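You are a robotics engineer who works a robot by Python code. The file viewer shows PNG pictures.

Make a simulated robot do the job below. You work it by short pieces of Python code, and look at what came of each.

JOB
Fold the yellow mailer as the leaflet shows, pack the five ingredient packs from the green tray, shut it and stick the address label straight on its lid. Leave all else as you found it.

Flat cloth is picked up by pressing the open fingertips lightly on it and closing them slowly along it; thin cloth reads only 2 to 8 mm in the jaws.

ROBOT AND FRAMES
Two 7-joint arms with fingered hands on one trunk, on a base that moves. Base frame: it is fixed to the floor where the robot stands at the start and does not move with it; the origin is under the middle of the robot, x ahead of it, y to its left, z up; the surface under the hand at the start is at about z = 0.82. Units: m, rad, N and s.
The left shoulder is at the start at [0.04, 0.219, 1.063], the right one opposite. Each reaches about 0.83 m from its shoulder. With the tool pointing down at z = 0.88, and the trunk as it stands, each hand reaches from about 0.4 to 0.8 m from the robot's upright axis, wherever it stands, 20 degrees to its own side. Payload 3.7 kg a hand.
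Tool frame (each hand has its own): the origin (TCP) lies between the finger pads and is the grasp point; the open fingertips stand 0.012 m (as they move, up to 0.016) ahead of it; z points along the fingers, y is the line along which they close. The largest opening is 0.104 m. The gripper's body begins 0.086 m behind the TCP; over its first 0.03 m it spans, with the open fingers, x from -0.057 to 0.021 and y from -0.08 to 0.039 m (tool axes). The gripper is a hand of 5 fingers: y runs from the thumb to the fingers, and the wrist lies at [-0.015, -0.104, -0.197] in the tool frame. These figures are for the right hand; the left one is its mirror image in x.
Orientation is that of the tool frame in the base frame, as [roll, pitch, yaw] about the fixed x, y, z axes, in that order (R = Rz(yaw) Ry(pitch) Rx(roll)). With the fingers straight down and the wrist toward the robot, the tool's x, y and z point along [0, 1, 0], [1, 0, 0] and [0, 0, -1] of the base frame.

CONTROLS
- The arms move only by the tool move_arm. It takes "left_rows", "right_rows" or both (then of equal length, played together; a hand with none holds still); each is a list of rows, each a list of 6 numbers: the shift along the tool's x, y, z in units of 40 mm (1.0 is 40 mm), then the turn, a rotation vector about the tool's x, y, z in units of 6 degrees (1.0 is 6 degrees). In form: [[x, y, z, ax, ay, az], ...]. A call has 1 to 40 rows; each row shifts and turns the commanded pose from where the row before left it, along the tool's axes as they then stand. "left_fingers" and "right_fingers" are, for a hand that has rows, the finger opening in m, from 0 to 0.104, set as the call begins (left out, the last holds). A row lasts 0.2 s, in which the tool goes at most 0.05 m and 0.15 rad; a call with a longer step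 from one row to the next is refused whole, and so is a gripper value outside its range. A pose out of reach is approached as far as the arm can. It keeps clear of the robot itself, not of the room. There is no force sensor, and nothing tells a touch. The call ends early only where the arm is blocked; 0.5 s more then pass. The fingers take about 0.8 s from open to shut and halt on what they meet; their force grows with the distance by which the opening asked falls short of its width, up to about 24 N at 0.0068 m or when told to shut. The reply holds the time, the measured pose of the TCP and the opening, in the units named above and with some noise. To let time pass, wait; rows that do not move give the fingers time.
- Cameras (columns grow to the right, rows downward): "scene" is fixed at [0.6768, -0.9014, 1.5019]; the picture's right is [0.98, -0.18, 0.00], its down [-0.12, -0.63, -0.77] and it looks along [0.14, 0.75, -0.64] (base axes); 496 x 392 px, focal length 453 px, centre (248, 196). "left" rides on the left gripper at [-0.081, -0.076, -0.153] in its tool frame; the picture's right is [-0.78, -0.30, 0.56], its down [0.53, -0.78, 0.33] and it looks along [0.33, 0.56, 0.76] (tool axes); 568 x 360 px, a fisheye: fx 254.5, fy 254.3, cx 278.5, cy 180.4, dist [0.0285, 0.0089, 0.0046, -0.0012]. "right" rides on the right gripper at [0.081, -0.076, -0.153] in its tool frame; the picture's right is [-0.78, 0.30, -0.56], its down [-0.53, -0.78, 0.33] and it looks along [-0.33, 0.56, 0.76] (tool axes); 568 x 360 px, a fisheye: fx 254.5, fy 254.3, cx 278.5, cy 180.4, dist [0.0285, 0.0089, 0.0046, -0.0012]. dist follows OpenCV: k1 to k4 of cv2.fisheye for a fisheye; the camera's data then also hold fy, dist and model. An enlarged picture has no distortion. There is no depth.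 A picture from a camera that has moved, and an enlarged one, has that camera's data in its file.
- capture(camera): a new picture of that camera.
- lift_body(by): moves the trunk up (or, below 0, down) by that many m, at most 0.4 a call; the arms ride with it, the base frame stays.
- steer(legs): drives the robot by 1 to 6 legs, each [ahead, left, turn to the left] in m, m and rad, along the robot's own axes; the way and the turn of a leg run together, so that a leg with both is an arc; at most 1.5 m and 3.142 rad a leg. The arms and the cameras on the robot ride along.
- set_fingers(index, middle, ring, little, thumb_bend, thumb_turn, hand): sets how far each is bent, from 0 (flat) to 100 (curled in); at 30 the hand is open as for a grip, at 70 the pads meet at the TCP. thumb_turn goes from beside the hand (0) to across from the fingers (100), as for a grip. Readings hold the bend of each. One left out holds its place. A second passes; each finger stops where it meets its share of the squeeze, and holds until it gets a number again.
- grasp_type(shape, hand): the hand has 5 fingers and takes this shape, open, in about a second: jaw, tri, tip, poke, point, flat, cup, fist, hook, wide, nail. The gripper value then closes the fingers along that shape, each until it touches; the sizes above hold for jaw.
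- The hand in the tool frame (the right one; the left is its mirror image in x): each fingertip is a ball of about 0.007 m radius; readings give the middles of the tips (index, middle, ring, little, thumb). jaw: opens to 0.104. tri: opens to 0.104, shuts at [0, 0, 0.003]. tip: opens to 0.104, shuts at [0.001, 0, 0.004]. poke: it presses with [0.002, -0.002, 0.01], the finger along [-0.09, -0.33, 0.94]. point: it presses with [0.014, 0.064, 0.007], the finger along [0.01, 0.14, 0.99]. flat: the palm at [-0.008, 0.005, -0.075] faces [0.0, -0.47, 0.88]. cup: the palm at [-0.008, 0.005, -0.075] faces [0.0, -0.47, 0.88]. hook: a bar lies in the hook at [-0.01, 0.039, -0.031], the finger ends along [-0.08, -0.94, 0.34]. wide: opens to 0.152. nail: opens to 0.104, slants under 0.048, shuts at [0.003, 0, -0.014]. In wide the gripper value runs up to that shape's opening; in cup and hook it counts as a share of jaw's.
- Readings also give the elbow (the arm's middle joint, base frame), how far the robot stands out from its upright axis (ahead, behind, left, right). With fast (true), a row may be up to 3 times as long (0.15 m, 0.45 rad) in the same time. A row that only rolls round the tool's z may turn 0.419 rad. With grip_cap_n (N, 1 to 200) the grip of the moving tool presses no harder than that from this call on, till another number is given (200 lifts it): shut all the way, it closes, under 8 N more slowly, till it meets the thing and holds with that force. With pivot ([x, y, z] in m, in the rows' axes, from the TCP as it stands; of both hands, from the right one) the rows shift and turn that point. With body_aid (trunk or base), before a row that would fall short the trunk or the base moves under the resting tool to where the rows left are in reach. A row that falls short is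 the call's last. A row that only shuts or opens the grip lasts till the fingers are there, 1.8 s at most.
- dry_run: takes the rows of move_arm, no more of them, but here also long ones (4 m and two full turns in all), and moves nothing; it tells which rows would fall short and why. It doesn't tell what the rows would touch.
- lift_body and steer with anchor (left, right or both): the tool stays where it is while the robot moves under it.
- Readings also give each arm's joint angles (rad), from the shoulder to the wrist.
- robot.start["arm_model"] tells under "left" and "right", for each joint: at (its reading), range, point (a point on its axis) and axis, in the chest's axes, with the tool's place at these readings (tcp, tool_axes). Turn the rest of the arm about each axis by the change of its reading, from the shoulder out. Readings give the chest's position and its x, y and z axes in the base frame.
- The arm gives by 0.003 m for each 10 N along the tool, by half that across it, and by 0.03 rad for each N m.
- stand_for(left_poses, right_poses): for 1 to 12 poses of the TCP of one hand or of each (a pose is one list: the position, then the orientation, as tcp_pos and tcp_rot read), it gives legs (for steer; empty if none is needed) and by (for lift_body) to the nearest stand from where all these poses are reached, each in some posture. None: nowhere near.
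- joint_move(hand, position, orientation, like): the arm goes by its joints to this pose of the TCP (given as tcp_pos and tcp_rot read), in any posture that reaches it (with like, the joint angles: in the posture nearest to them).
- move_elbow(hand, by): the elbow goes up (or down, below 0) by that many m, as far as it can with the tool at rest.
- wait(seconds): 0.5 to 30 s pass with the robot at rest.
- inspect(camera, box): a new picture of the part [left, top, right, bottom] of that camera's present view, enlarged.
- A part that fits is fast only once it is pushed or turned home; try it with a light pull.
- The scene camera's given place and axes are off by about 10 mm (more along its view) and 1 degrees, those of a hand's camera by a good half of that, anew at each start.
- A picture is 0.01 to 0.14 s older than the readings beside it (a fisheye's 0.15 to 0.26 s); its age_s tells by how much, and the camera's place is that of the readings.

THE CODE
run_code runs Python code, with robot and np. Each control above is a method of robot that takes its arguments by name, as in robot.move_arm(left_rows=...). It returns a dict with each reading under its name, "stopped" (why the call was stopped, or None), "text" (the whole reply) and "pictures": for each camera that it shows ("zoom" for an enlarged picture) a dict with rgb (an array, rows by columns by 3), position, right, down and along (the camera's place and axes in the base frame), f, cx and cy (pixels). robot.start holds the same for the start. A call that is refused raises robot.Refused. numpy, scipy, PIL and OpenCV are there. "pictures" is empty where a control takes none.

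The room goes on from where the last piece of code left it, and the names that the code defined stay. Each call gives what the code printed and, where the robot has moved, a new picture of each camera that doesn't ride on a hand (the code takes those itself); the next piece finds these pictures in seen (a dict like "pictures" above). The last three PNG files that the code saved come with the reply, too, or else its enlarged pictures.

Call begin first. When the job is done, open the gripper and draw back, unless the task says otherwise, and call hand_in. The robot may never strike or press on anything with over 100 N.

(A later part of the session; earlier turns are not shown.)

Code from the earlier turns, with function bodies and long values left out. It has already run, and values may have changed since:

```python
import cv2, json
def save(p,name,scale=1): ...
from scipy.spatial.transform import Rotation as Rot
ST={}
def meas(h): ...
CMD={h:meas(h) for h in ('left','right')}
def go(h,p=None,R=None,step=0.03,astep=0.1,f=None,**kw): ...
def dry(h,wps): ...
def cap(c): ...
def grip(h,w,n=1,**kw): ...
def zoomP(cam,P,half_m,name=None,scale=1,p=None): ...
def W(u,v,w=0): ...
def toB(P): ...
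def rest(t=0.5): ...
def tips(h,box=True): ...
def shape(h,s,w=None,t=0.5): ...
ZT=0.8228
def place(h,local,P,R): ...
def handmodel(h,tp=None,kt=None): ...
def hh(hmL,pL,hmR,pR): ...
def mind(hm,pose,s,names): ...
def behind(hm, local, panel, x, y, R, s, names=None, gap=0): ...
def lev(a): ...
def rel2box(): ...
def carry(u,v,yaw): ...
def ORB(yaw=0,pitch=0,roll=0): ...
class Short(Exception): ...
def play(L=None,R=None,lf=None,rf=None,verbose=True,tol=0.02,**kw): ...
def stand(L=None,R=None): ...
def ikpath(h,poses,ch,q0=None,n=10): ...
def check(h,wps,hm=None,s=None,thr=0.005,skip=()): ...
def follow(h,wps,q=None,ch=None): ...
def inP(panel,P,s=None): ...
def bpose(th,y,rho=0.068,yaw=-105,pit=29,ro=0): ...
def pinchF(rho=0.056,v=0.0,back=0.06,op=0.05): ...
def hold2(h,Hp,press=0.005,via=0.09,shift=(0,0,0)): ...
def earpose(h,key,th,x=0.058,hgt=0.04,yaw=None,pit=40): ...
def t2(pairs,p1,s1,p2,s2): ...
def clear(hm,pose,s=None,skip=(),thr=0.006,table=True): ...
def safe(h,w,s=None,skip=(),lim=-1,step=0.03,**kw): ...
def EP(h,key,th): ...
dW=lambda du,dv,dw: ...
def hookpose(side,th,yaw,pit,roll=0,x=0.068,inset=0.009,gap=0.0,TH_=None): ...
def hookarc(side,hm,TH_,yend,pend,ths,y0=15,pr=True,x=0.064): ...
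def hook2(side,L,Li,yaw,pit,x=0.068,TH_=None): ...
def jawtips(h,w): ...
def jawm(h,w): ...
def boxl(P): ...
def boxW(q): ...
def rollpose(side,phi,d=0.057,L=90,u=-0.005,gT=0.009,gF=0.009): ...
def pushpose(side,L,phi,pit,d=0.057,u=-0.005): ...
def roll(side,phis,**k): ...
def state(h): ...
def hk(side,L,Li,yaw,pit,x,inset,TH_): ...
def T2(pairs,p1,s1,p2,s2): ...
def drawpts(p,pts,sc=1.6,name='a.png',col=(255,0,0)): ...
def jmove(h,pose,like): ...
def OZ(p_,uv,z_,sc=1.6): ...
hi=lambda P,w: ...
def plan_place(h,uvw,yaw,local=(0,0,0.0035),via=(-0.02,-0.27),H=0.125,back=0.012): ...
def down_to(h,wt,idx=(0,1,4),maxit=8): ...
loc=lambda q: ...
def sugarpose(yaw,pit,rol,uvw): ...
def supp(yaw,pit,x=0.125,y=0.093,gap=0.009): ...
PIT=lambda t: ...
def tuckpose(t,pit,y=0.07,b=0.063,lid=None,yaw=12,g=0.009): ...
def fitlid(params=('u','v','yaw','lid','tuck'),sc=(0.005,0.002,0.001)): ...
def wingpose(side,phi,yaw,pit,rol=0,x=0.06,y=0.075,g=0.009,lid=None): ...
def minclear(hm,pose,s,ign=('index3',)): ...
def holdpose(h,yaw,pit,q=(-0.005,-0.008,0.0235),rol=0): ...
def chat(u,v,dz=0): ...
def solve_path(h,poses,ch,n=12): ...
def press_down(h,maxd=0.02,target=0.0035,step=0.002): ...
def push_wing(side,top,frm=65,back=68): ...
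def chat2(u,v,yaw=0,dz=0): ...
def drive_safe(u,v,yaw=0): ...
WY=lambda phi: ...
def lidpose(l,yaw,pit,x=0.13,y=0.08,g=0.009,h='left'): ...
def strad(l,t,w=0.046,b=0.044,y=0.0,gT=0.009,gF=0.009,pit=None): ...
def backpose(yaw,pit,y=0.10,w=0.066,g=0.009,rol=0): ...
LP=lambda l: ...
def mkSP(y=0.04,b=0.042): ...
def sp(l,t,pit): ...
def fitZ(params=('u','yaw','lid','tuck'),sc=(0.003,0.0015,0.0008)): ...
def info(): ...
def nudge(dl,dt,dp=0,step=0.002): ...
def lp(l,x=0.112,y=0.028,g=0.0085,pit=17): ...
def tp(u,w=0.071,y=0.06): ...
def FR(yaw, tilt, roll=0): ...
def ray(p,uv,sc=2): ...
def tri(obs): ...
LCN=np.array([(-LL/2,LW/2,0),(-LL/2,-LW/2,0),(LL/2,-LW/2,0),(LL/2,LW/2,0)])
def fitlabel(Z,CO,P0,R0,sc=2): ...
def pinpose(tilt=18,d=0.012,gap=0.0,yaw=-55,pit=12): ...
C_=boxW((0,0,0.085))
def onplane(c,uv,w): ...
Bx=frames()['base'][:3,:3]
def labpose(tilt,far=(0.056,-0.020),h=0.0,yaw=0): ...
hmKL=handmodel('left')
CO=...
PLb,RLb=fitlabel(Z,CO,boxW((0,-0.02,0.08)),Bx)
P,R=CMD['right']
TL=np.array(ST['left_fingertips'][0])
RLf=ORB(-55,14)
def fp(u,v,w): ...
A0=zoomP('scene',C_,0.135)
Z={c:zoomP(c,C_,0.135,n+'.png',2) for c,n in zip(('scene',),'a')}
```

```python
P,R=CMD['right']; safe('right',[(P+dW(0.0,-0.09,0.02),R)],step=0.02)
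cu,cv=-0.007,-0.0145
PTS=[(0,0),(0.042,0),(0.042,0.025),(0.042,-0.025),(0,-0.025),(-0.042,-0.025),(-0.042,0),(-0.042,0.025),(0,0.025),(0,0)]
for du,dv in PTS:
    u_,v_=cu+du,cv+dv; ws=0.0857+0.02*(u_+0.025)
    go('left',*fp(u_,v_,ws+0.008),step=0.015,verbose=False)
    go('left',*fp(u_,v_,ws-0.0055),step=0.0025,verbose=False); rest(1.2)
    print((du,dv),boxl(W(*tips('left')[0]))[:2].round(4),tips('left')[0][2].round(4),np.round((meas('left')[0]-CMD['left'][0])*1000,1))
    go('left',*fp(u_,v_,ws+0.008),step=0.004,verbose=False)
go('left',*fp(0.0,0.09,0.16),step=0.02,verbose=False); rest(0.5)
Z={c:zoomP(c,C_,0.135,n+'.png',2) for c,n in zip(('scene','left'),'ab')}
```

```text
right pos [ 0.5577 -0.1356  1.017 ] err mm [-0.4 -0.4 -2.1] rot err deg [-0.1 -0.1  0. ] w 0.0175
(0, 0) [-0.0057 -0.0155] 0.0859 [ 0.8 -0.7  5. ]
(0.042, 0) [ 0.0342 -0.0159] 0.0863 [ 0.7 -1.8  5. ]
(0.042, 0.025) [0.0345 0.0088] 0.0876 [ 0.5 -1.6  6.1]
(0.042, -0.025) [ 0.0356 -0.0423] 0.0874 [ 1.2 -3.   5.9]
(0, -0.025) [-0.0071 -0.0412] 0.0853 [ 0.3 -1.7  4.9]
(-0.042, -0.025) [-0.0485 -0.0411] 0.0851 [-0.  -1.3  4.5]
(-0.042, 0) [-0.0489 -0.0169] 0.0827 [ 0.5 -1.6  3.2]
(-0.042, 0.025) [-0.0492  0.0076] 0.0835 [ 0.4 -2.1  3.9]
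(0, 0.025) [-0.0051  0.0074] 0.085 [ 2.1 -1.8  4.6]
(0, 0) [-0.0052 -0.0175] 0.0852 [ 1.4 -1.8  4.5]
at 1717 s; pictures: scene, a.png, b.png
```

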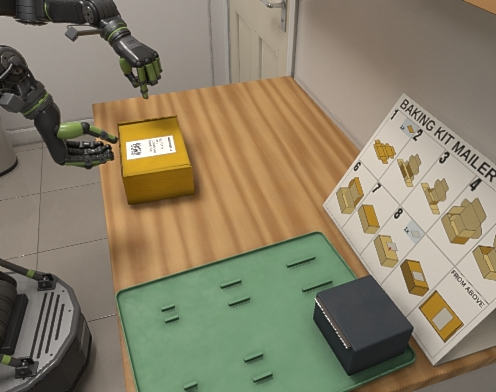

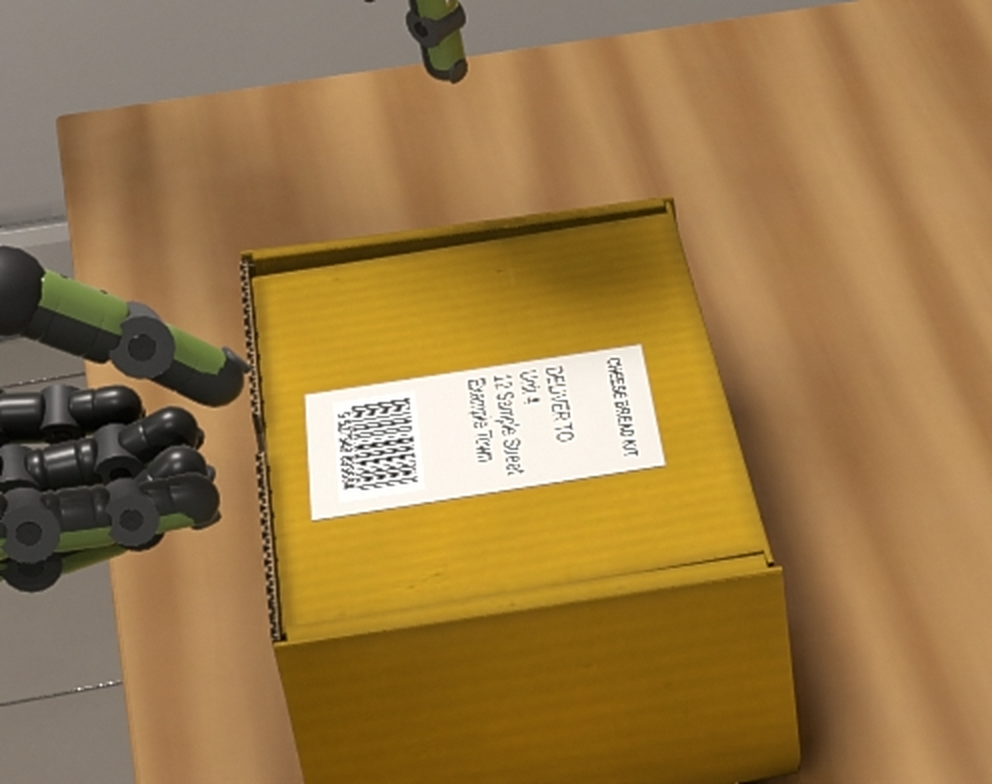

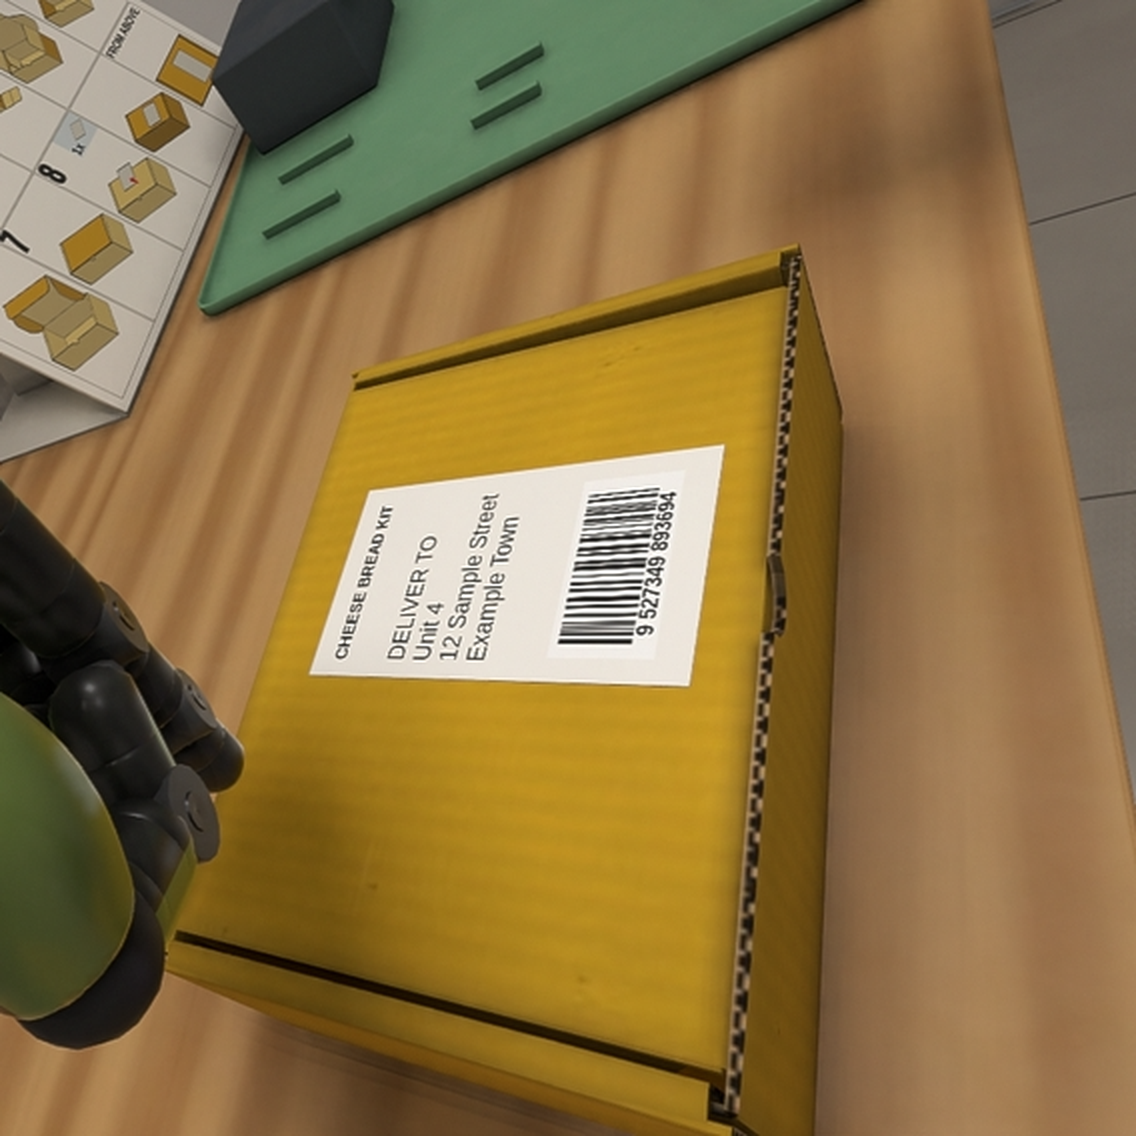

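```python
go('left',*fp(cu,cv,0.10),step=0.02,verbose=False)
go('left',*fp(cu,cv,0.0775),step=0.0025,verbose=False); rest(3.0); print(tips('left')[0].round(4),np.round((meas('left')[0]-CMD['left'][0])*1000,1),Rot.from_matrix(meas('left')[1].T@CMD['left'][1]).magnitude())
go('left',*fp(cu,cv,0.095),step=0.003,verbose=False); go('left',*fp(cu,cv+0.02,0.15),step=0.02,verbose=False)
shape('left','point'); hmPL=handmodel('left'); TP=np.array(ST['left_fingertips'][0]); RLp=ORB(-55,42)
def fq(u,v,w):
    Q=boxW((u,v,0)); Q[2]=ZT+w; return place('left',TP,Q,RLp)
print(clear(hmPL,fq(cu-0.015,cv,0.083),thr=0.012),hh(hmPL,fq(cu-0.015,cv,0.083),handmodel('right'),CMD['right']))
print(dry('left',[fq(cu-0.015,cv,0.15),fq(cu-0.015,cv,0.083)])[:200])
```

```text
[-0.0285  0.0156  0.0862] [ 0.6 -2.4  8.2] 0.0068718219851804825
{'thumb2-F': -8.4, 'palm-F': 2.4, 'thumb3-F': -0.4, 'thumb1-F': 0.3, 'wrist-F': 7.3, 'middle2-lid': -7.1, 'middle1-lid': -7.8, 'ring3-lid': -7.7, 'little2-lid': -8.1, 'ring2-lid': -6.8, 'middle3-lid': -6.6, 'thumb2-lid': -7.1, 'palm-lid': 7.3, 'thumb1-lid': 2.0, 'thumb3-lid': -6.1, 'little1-lid': -5.7, 'little3-lid': -7.5, 'index2-lid': 6.5, 'index3-lid': -3.3, 'ring1-lid': -7.5, 'thumb2-tuck': -4.7, 'palm-tuck': 9.6, 'thumb3-tuck': 0.8, 'thumb1-tuck': 1.6, 'palm-eFL': 4.9, 'wrist-eFL': 9.1, 'palm-wL': 9.7, 'little3-wL': 8.3, 'palm-L': 0.0, 'wrist-L': 4.3, 'thumb1-L': 11.5, 'thumb1-Li': 8.8, 'palm-Li': 3.3, 'wrist-Li': 11.2, 'little3-Li': 9.2} (181, 'index2', 'little3')
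every row is in reach
left fingertips at the last pose, as now bent (base frame): [[0.615, 0.05, 0.908], [0.576, 0.136, 0.904], [0.586, 0.149, 0.906], [0.593, 0.159, 0.909], [0.585, 0.08, 0.907]]
at 1729 s; pictures: scene
```

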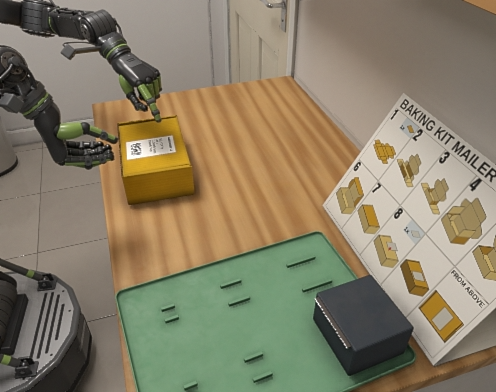

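```python
RLp=ORB(-55,20); print(clear(hmPL,fq(cu-0.015,cv,0.083),thr=0.008))
c=clear(hmPL,fq(cu-0.015,cv,0.083),thr=0.003); assert all(k.startswith('index3') for k in c),c
A0=zoomP('scene',C_,0.135)
safe('left',[fq(cu-0.015,cv,0.15),fq(cu-0.015,cv,0.097)],step=0.015)
go('left',*fq(cu-0.015,cv,0.083),step=0.002,verbose=False); rest(0.6); print(boxl(W(*tips('left')[0])).round(4))
go('left',*fq(cu-0.010,cv-0.006,0.083),step=0.0015,verbose=False); rest(0.6); print(boxl(W(*tips('left')[0])).round(4))
go('left',*fq(cu-0.010,cv-0.006,0.10),step=0.003,verbose=False); go('left',*fq(0,0.09,0.17),step=0.02,verbose=False); rest(0.5)
A1=zoomP('scene',C_,0.135,'a.png',2)
def white(p):
    im=p['rgb'].astype(int); m=((im.min(2)>185)&(im.max(2)-im.min(2)<35)).astype(np.uint8); m[:150]=0; m[290:]=0; m[:,:140]=0
    m=cv2.morphologyEx(m,cv2.MORPH_CLOSE,np.ones((9,9),np.uint8)); c=max(cv2.findContours(m,cv2.RETR_EXTERNAL,cv2.CHAIN_APPROX_NONE)[0],key=cv2.contourArea); M=cv2.moments(c); return round(M['m10']/M['m00'],1),round(M['m01']/M['m00'],1),M['m00']
print(white(A0),white(A1)); save(A0,'b.png',2)
```

```text
{'index3-lid': -3.3}
left pos [0.5889 0.1057 0.9014] err mm [ 0.9 -1.1  2.8] rot err deg [0.2 0.2 0.1] w 0.0961
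[-0.022  -0.0155  0.0862]
[-0.0165 -0.0208  0.0872]
(203.6, 224.2, 5672.5) (239.7, 215.5, 10358.5)
at 1741 s; pictures: scene, a.png, b.png
```

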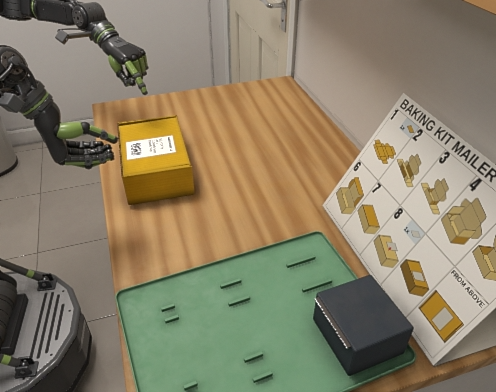

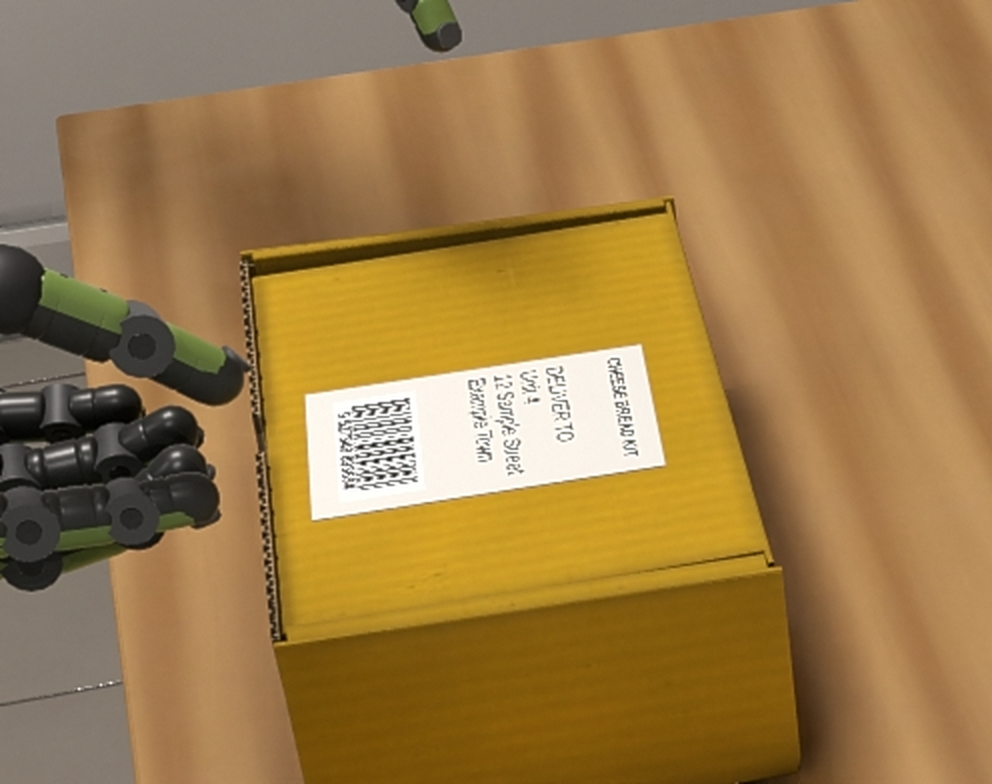

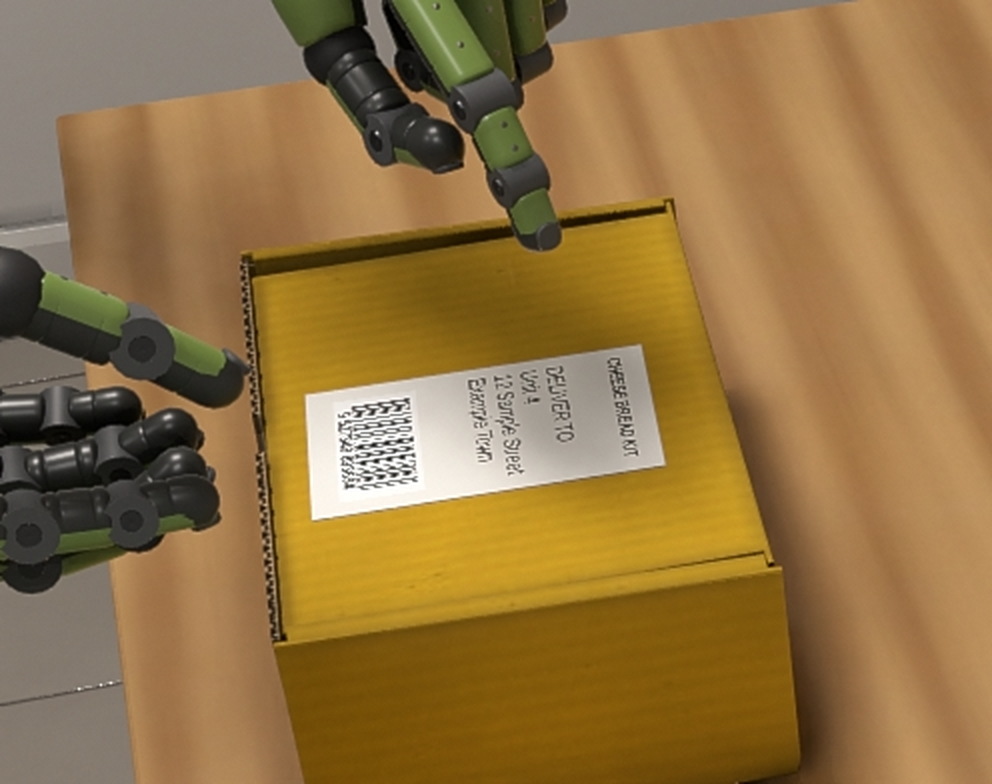

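```python
drive_safe(-0.80,0.135,-9)
shape('left','jaw',0.10); shape('right','jaw',0.10)
grip('right',0.10,1,grip_cap_n=200)
rest(25)
print(tips('left').round(3),tips('right').round(3))
zoomP('scene',boxW((0,0,0.05)),0.16,'a.png',2); zoomP('left',boxW((0,0,0.05)),0.16,'b.png',2); zoomP('right',boxW((0,0,0.05)),0.16,'c.png',2);
```

```text
drive None [-0.7964  0.1331] -9.131480875852095
[[-0.21   0.132  0.166]
 [-0.195  0.139  0.166]
 [-0.182  0.149  0.17 ]
 [-0.173  0.164  0.186]
 [-0.262  0.226  0.129]] [[-0.338 -0.176  0.144]
 [-0.338 -0.159  0.142]
 [-0.342 -0.143  0.14 ]
 [-0.359 -0.126  0.147]
 [-0.293 -0.152  0.248]]
at 1773 s; pictures: scene, a.png, b.png, c.png
```

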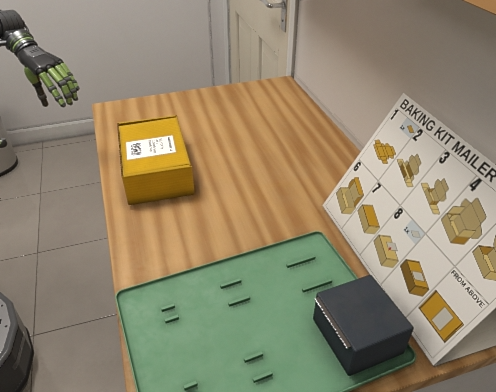

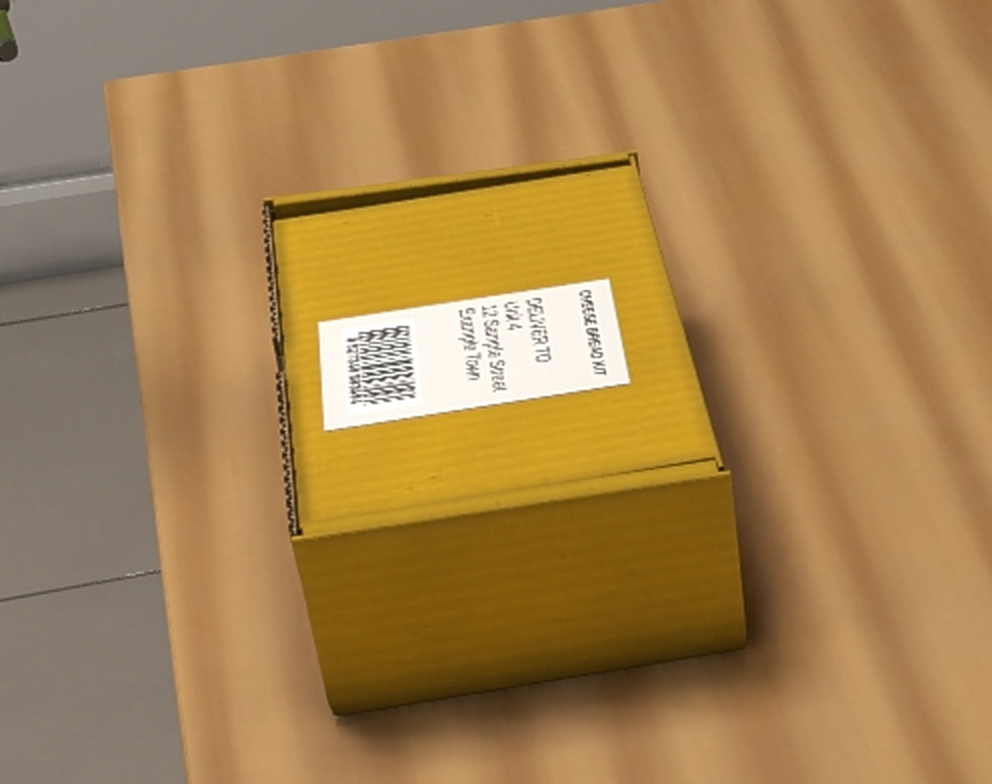

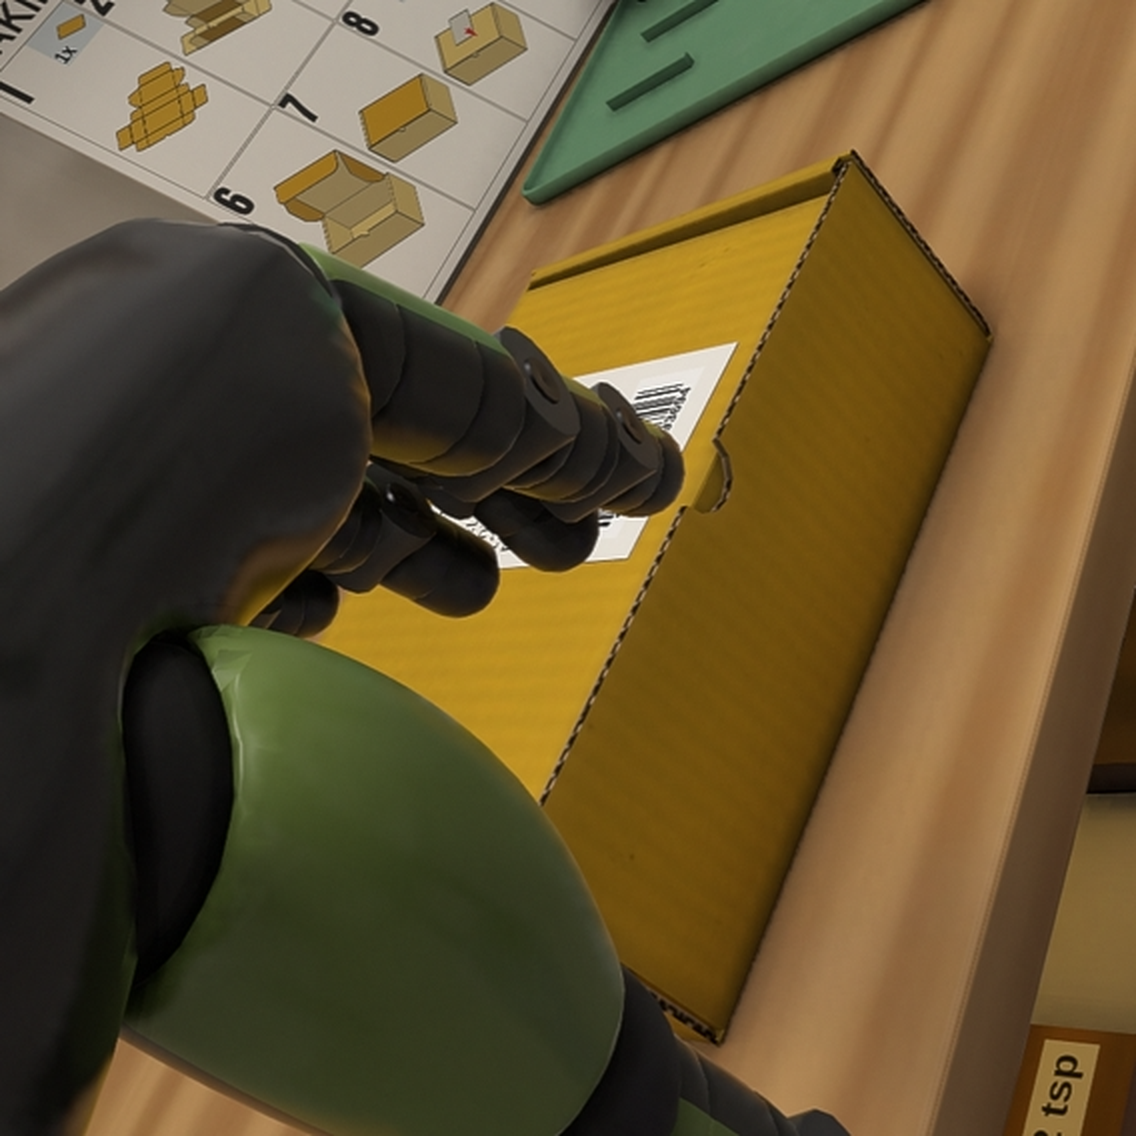

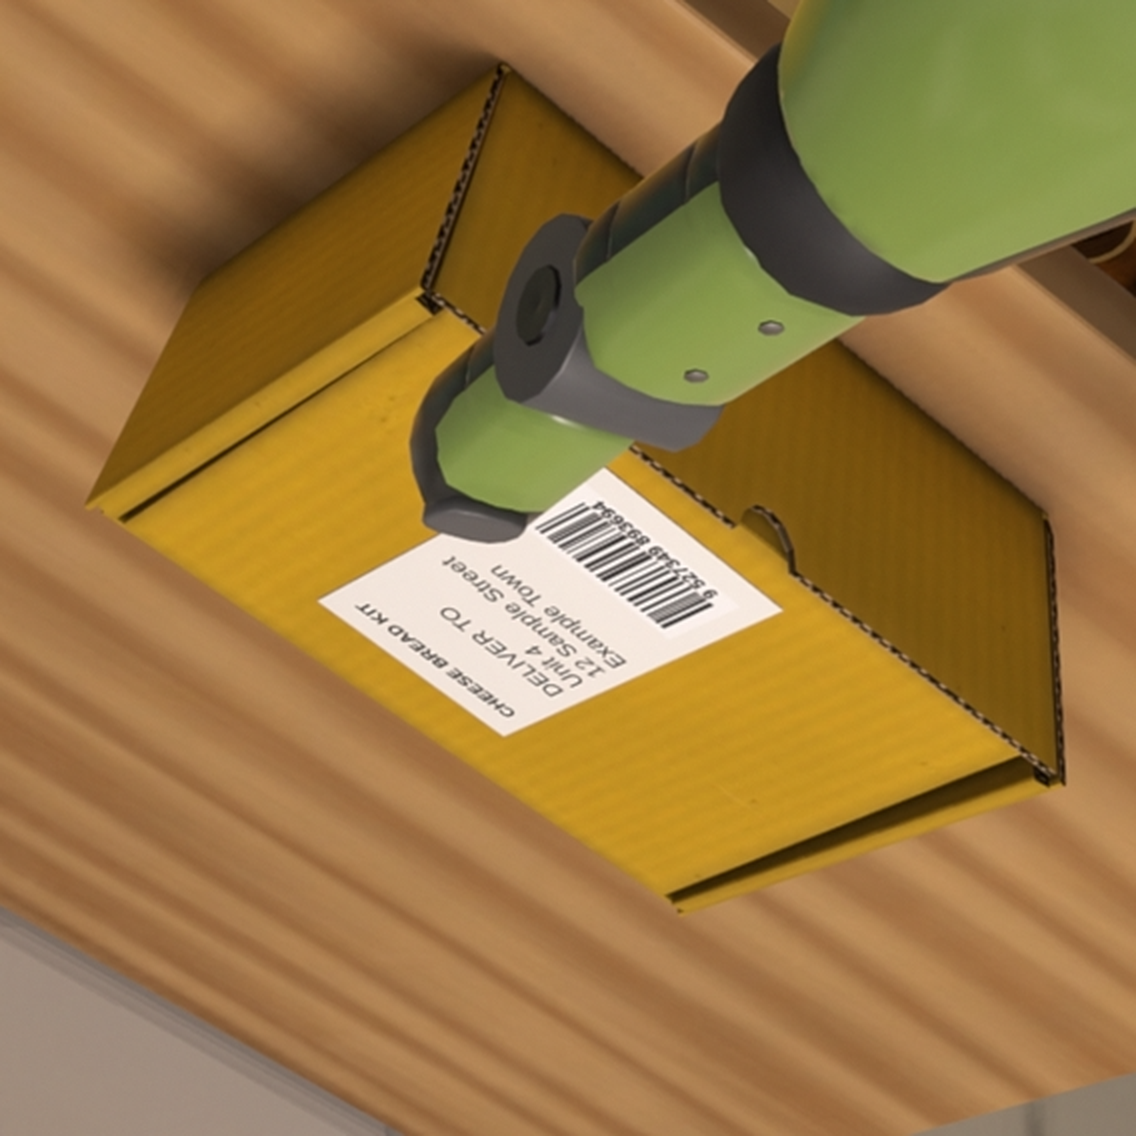

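```python
P,R=CMD['left']; safe('left',[(P+dW(-0.06,0.04,0.07),R)]); rest(2)
save(cap('left'),'a.png',2); save(cap('right'),'b.png',2)
```

```text
left pos [0.3445 0.2233 1.043 ] err mm [ 1.2  0.8 -0.6] rot err deg [-0.  0. -0.] w 0.1003
at 1777 s; pictures: scene, a.png, b.png
```

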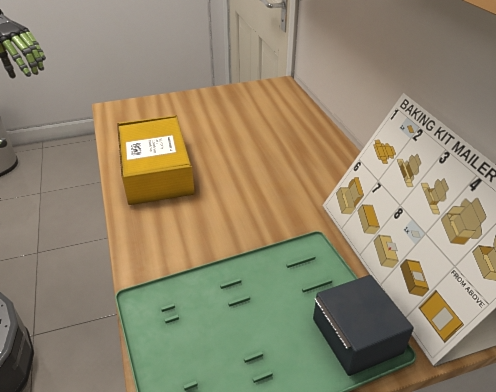

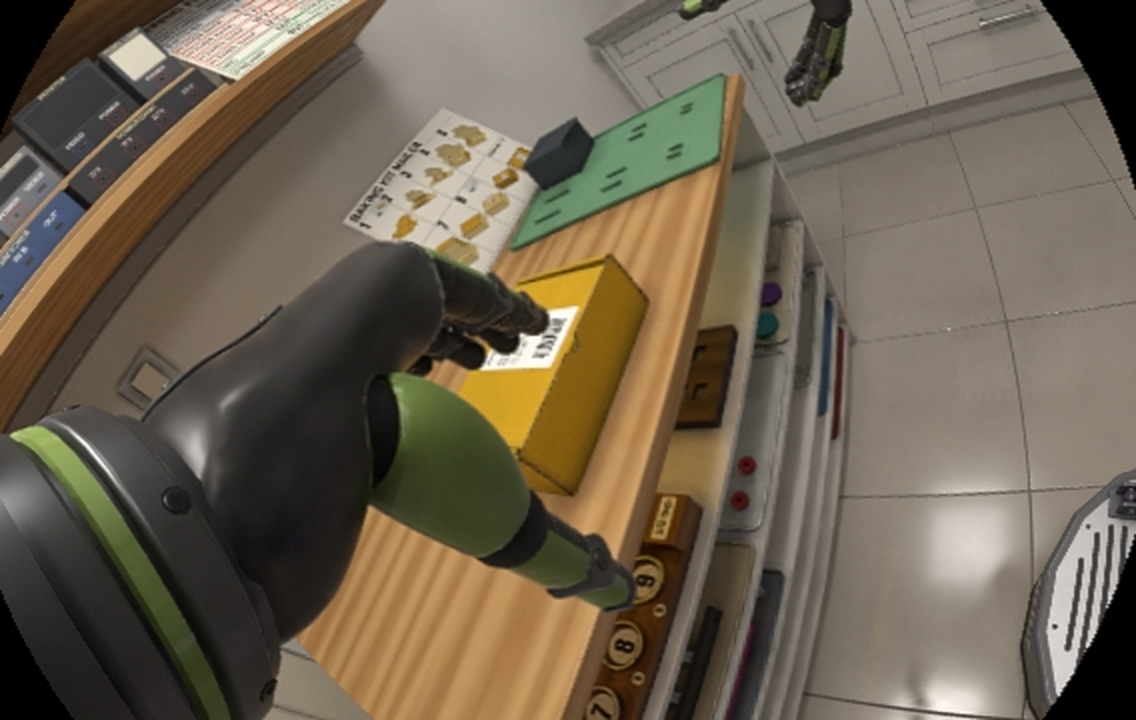

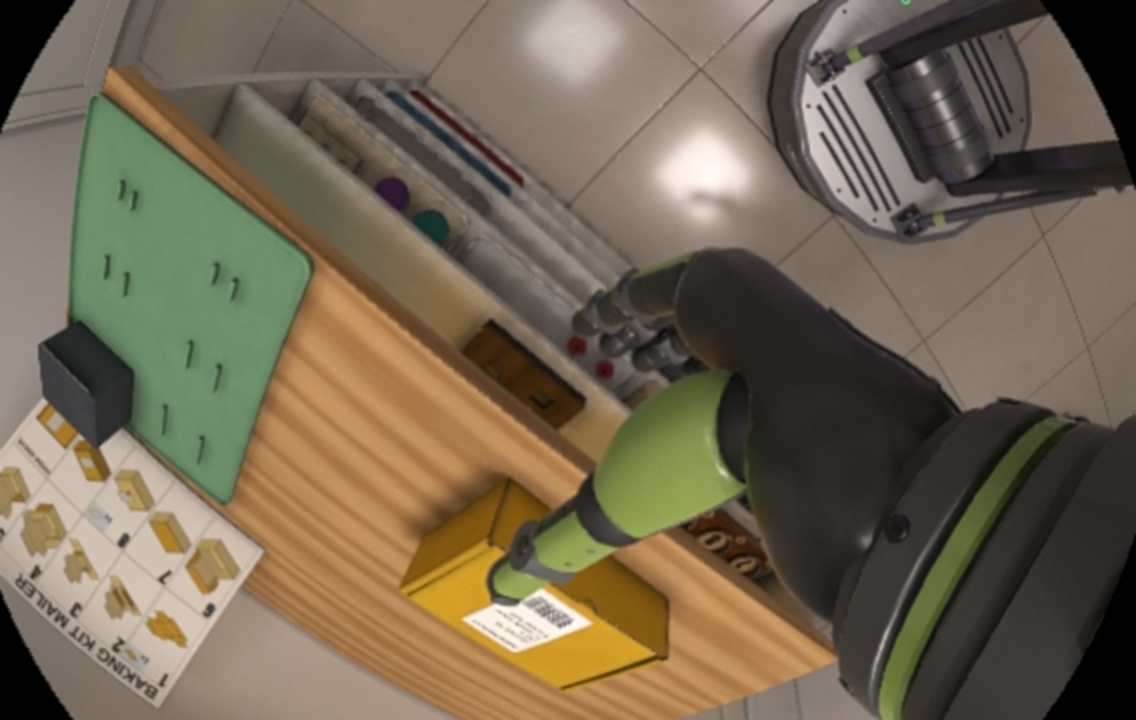

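Request:
hand_in()

```text
Handed in.
```

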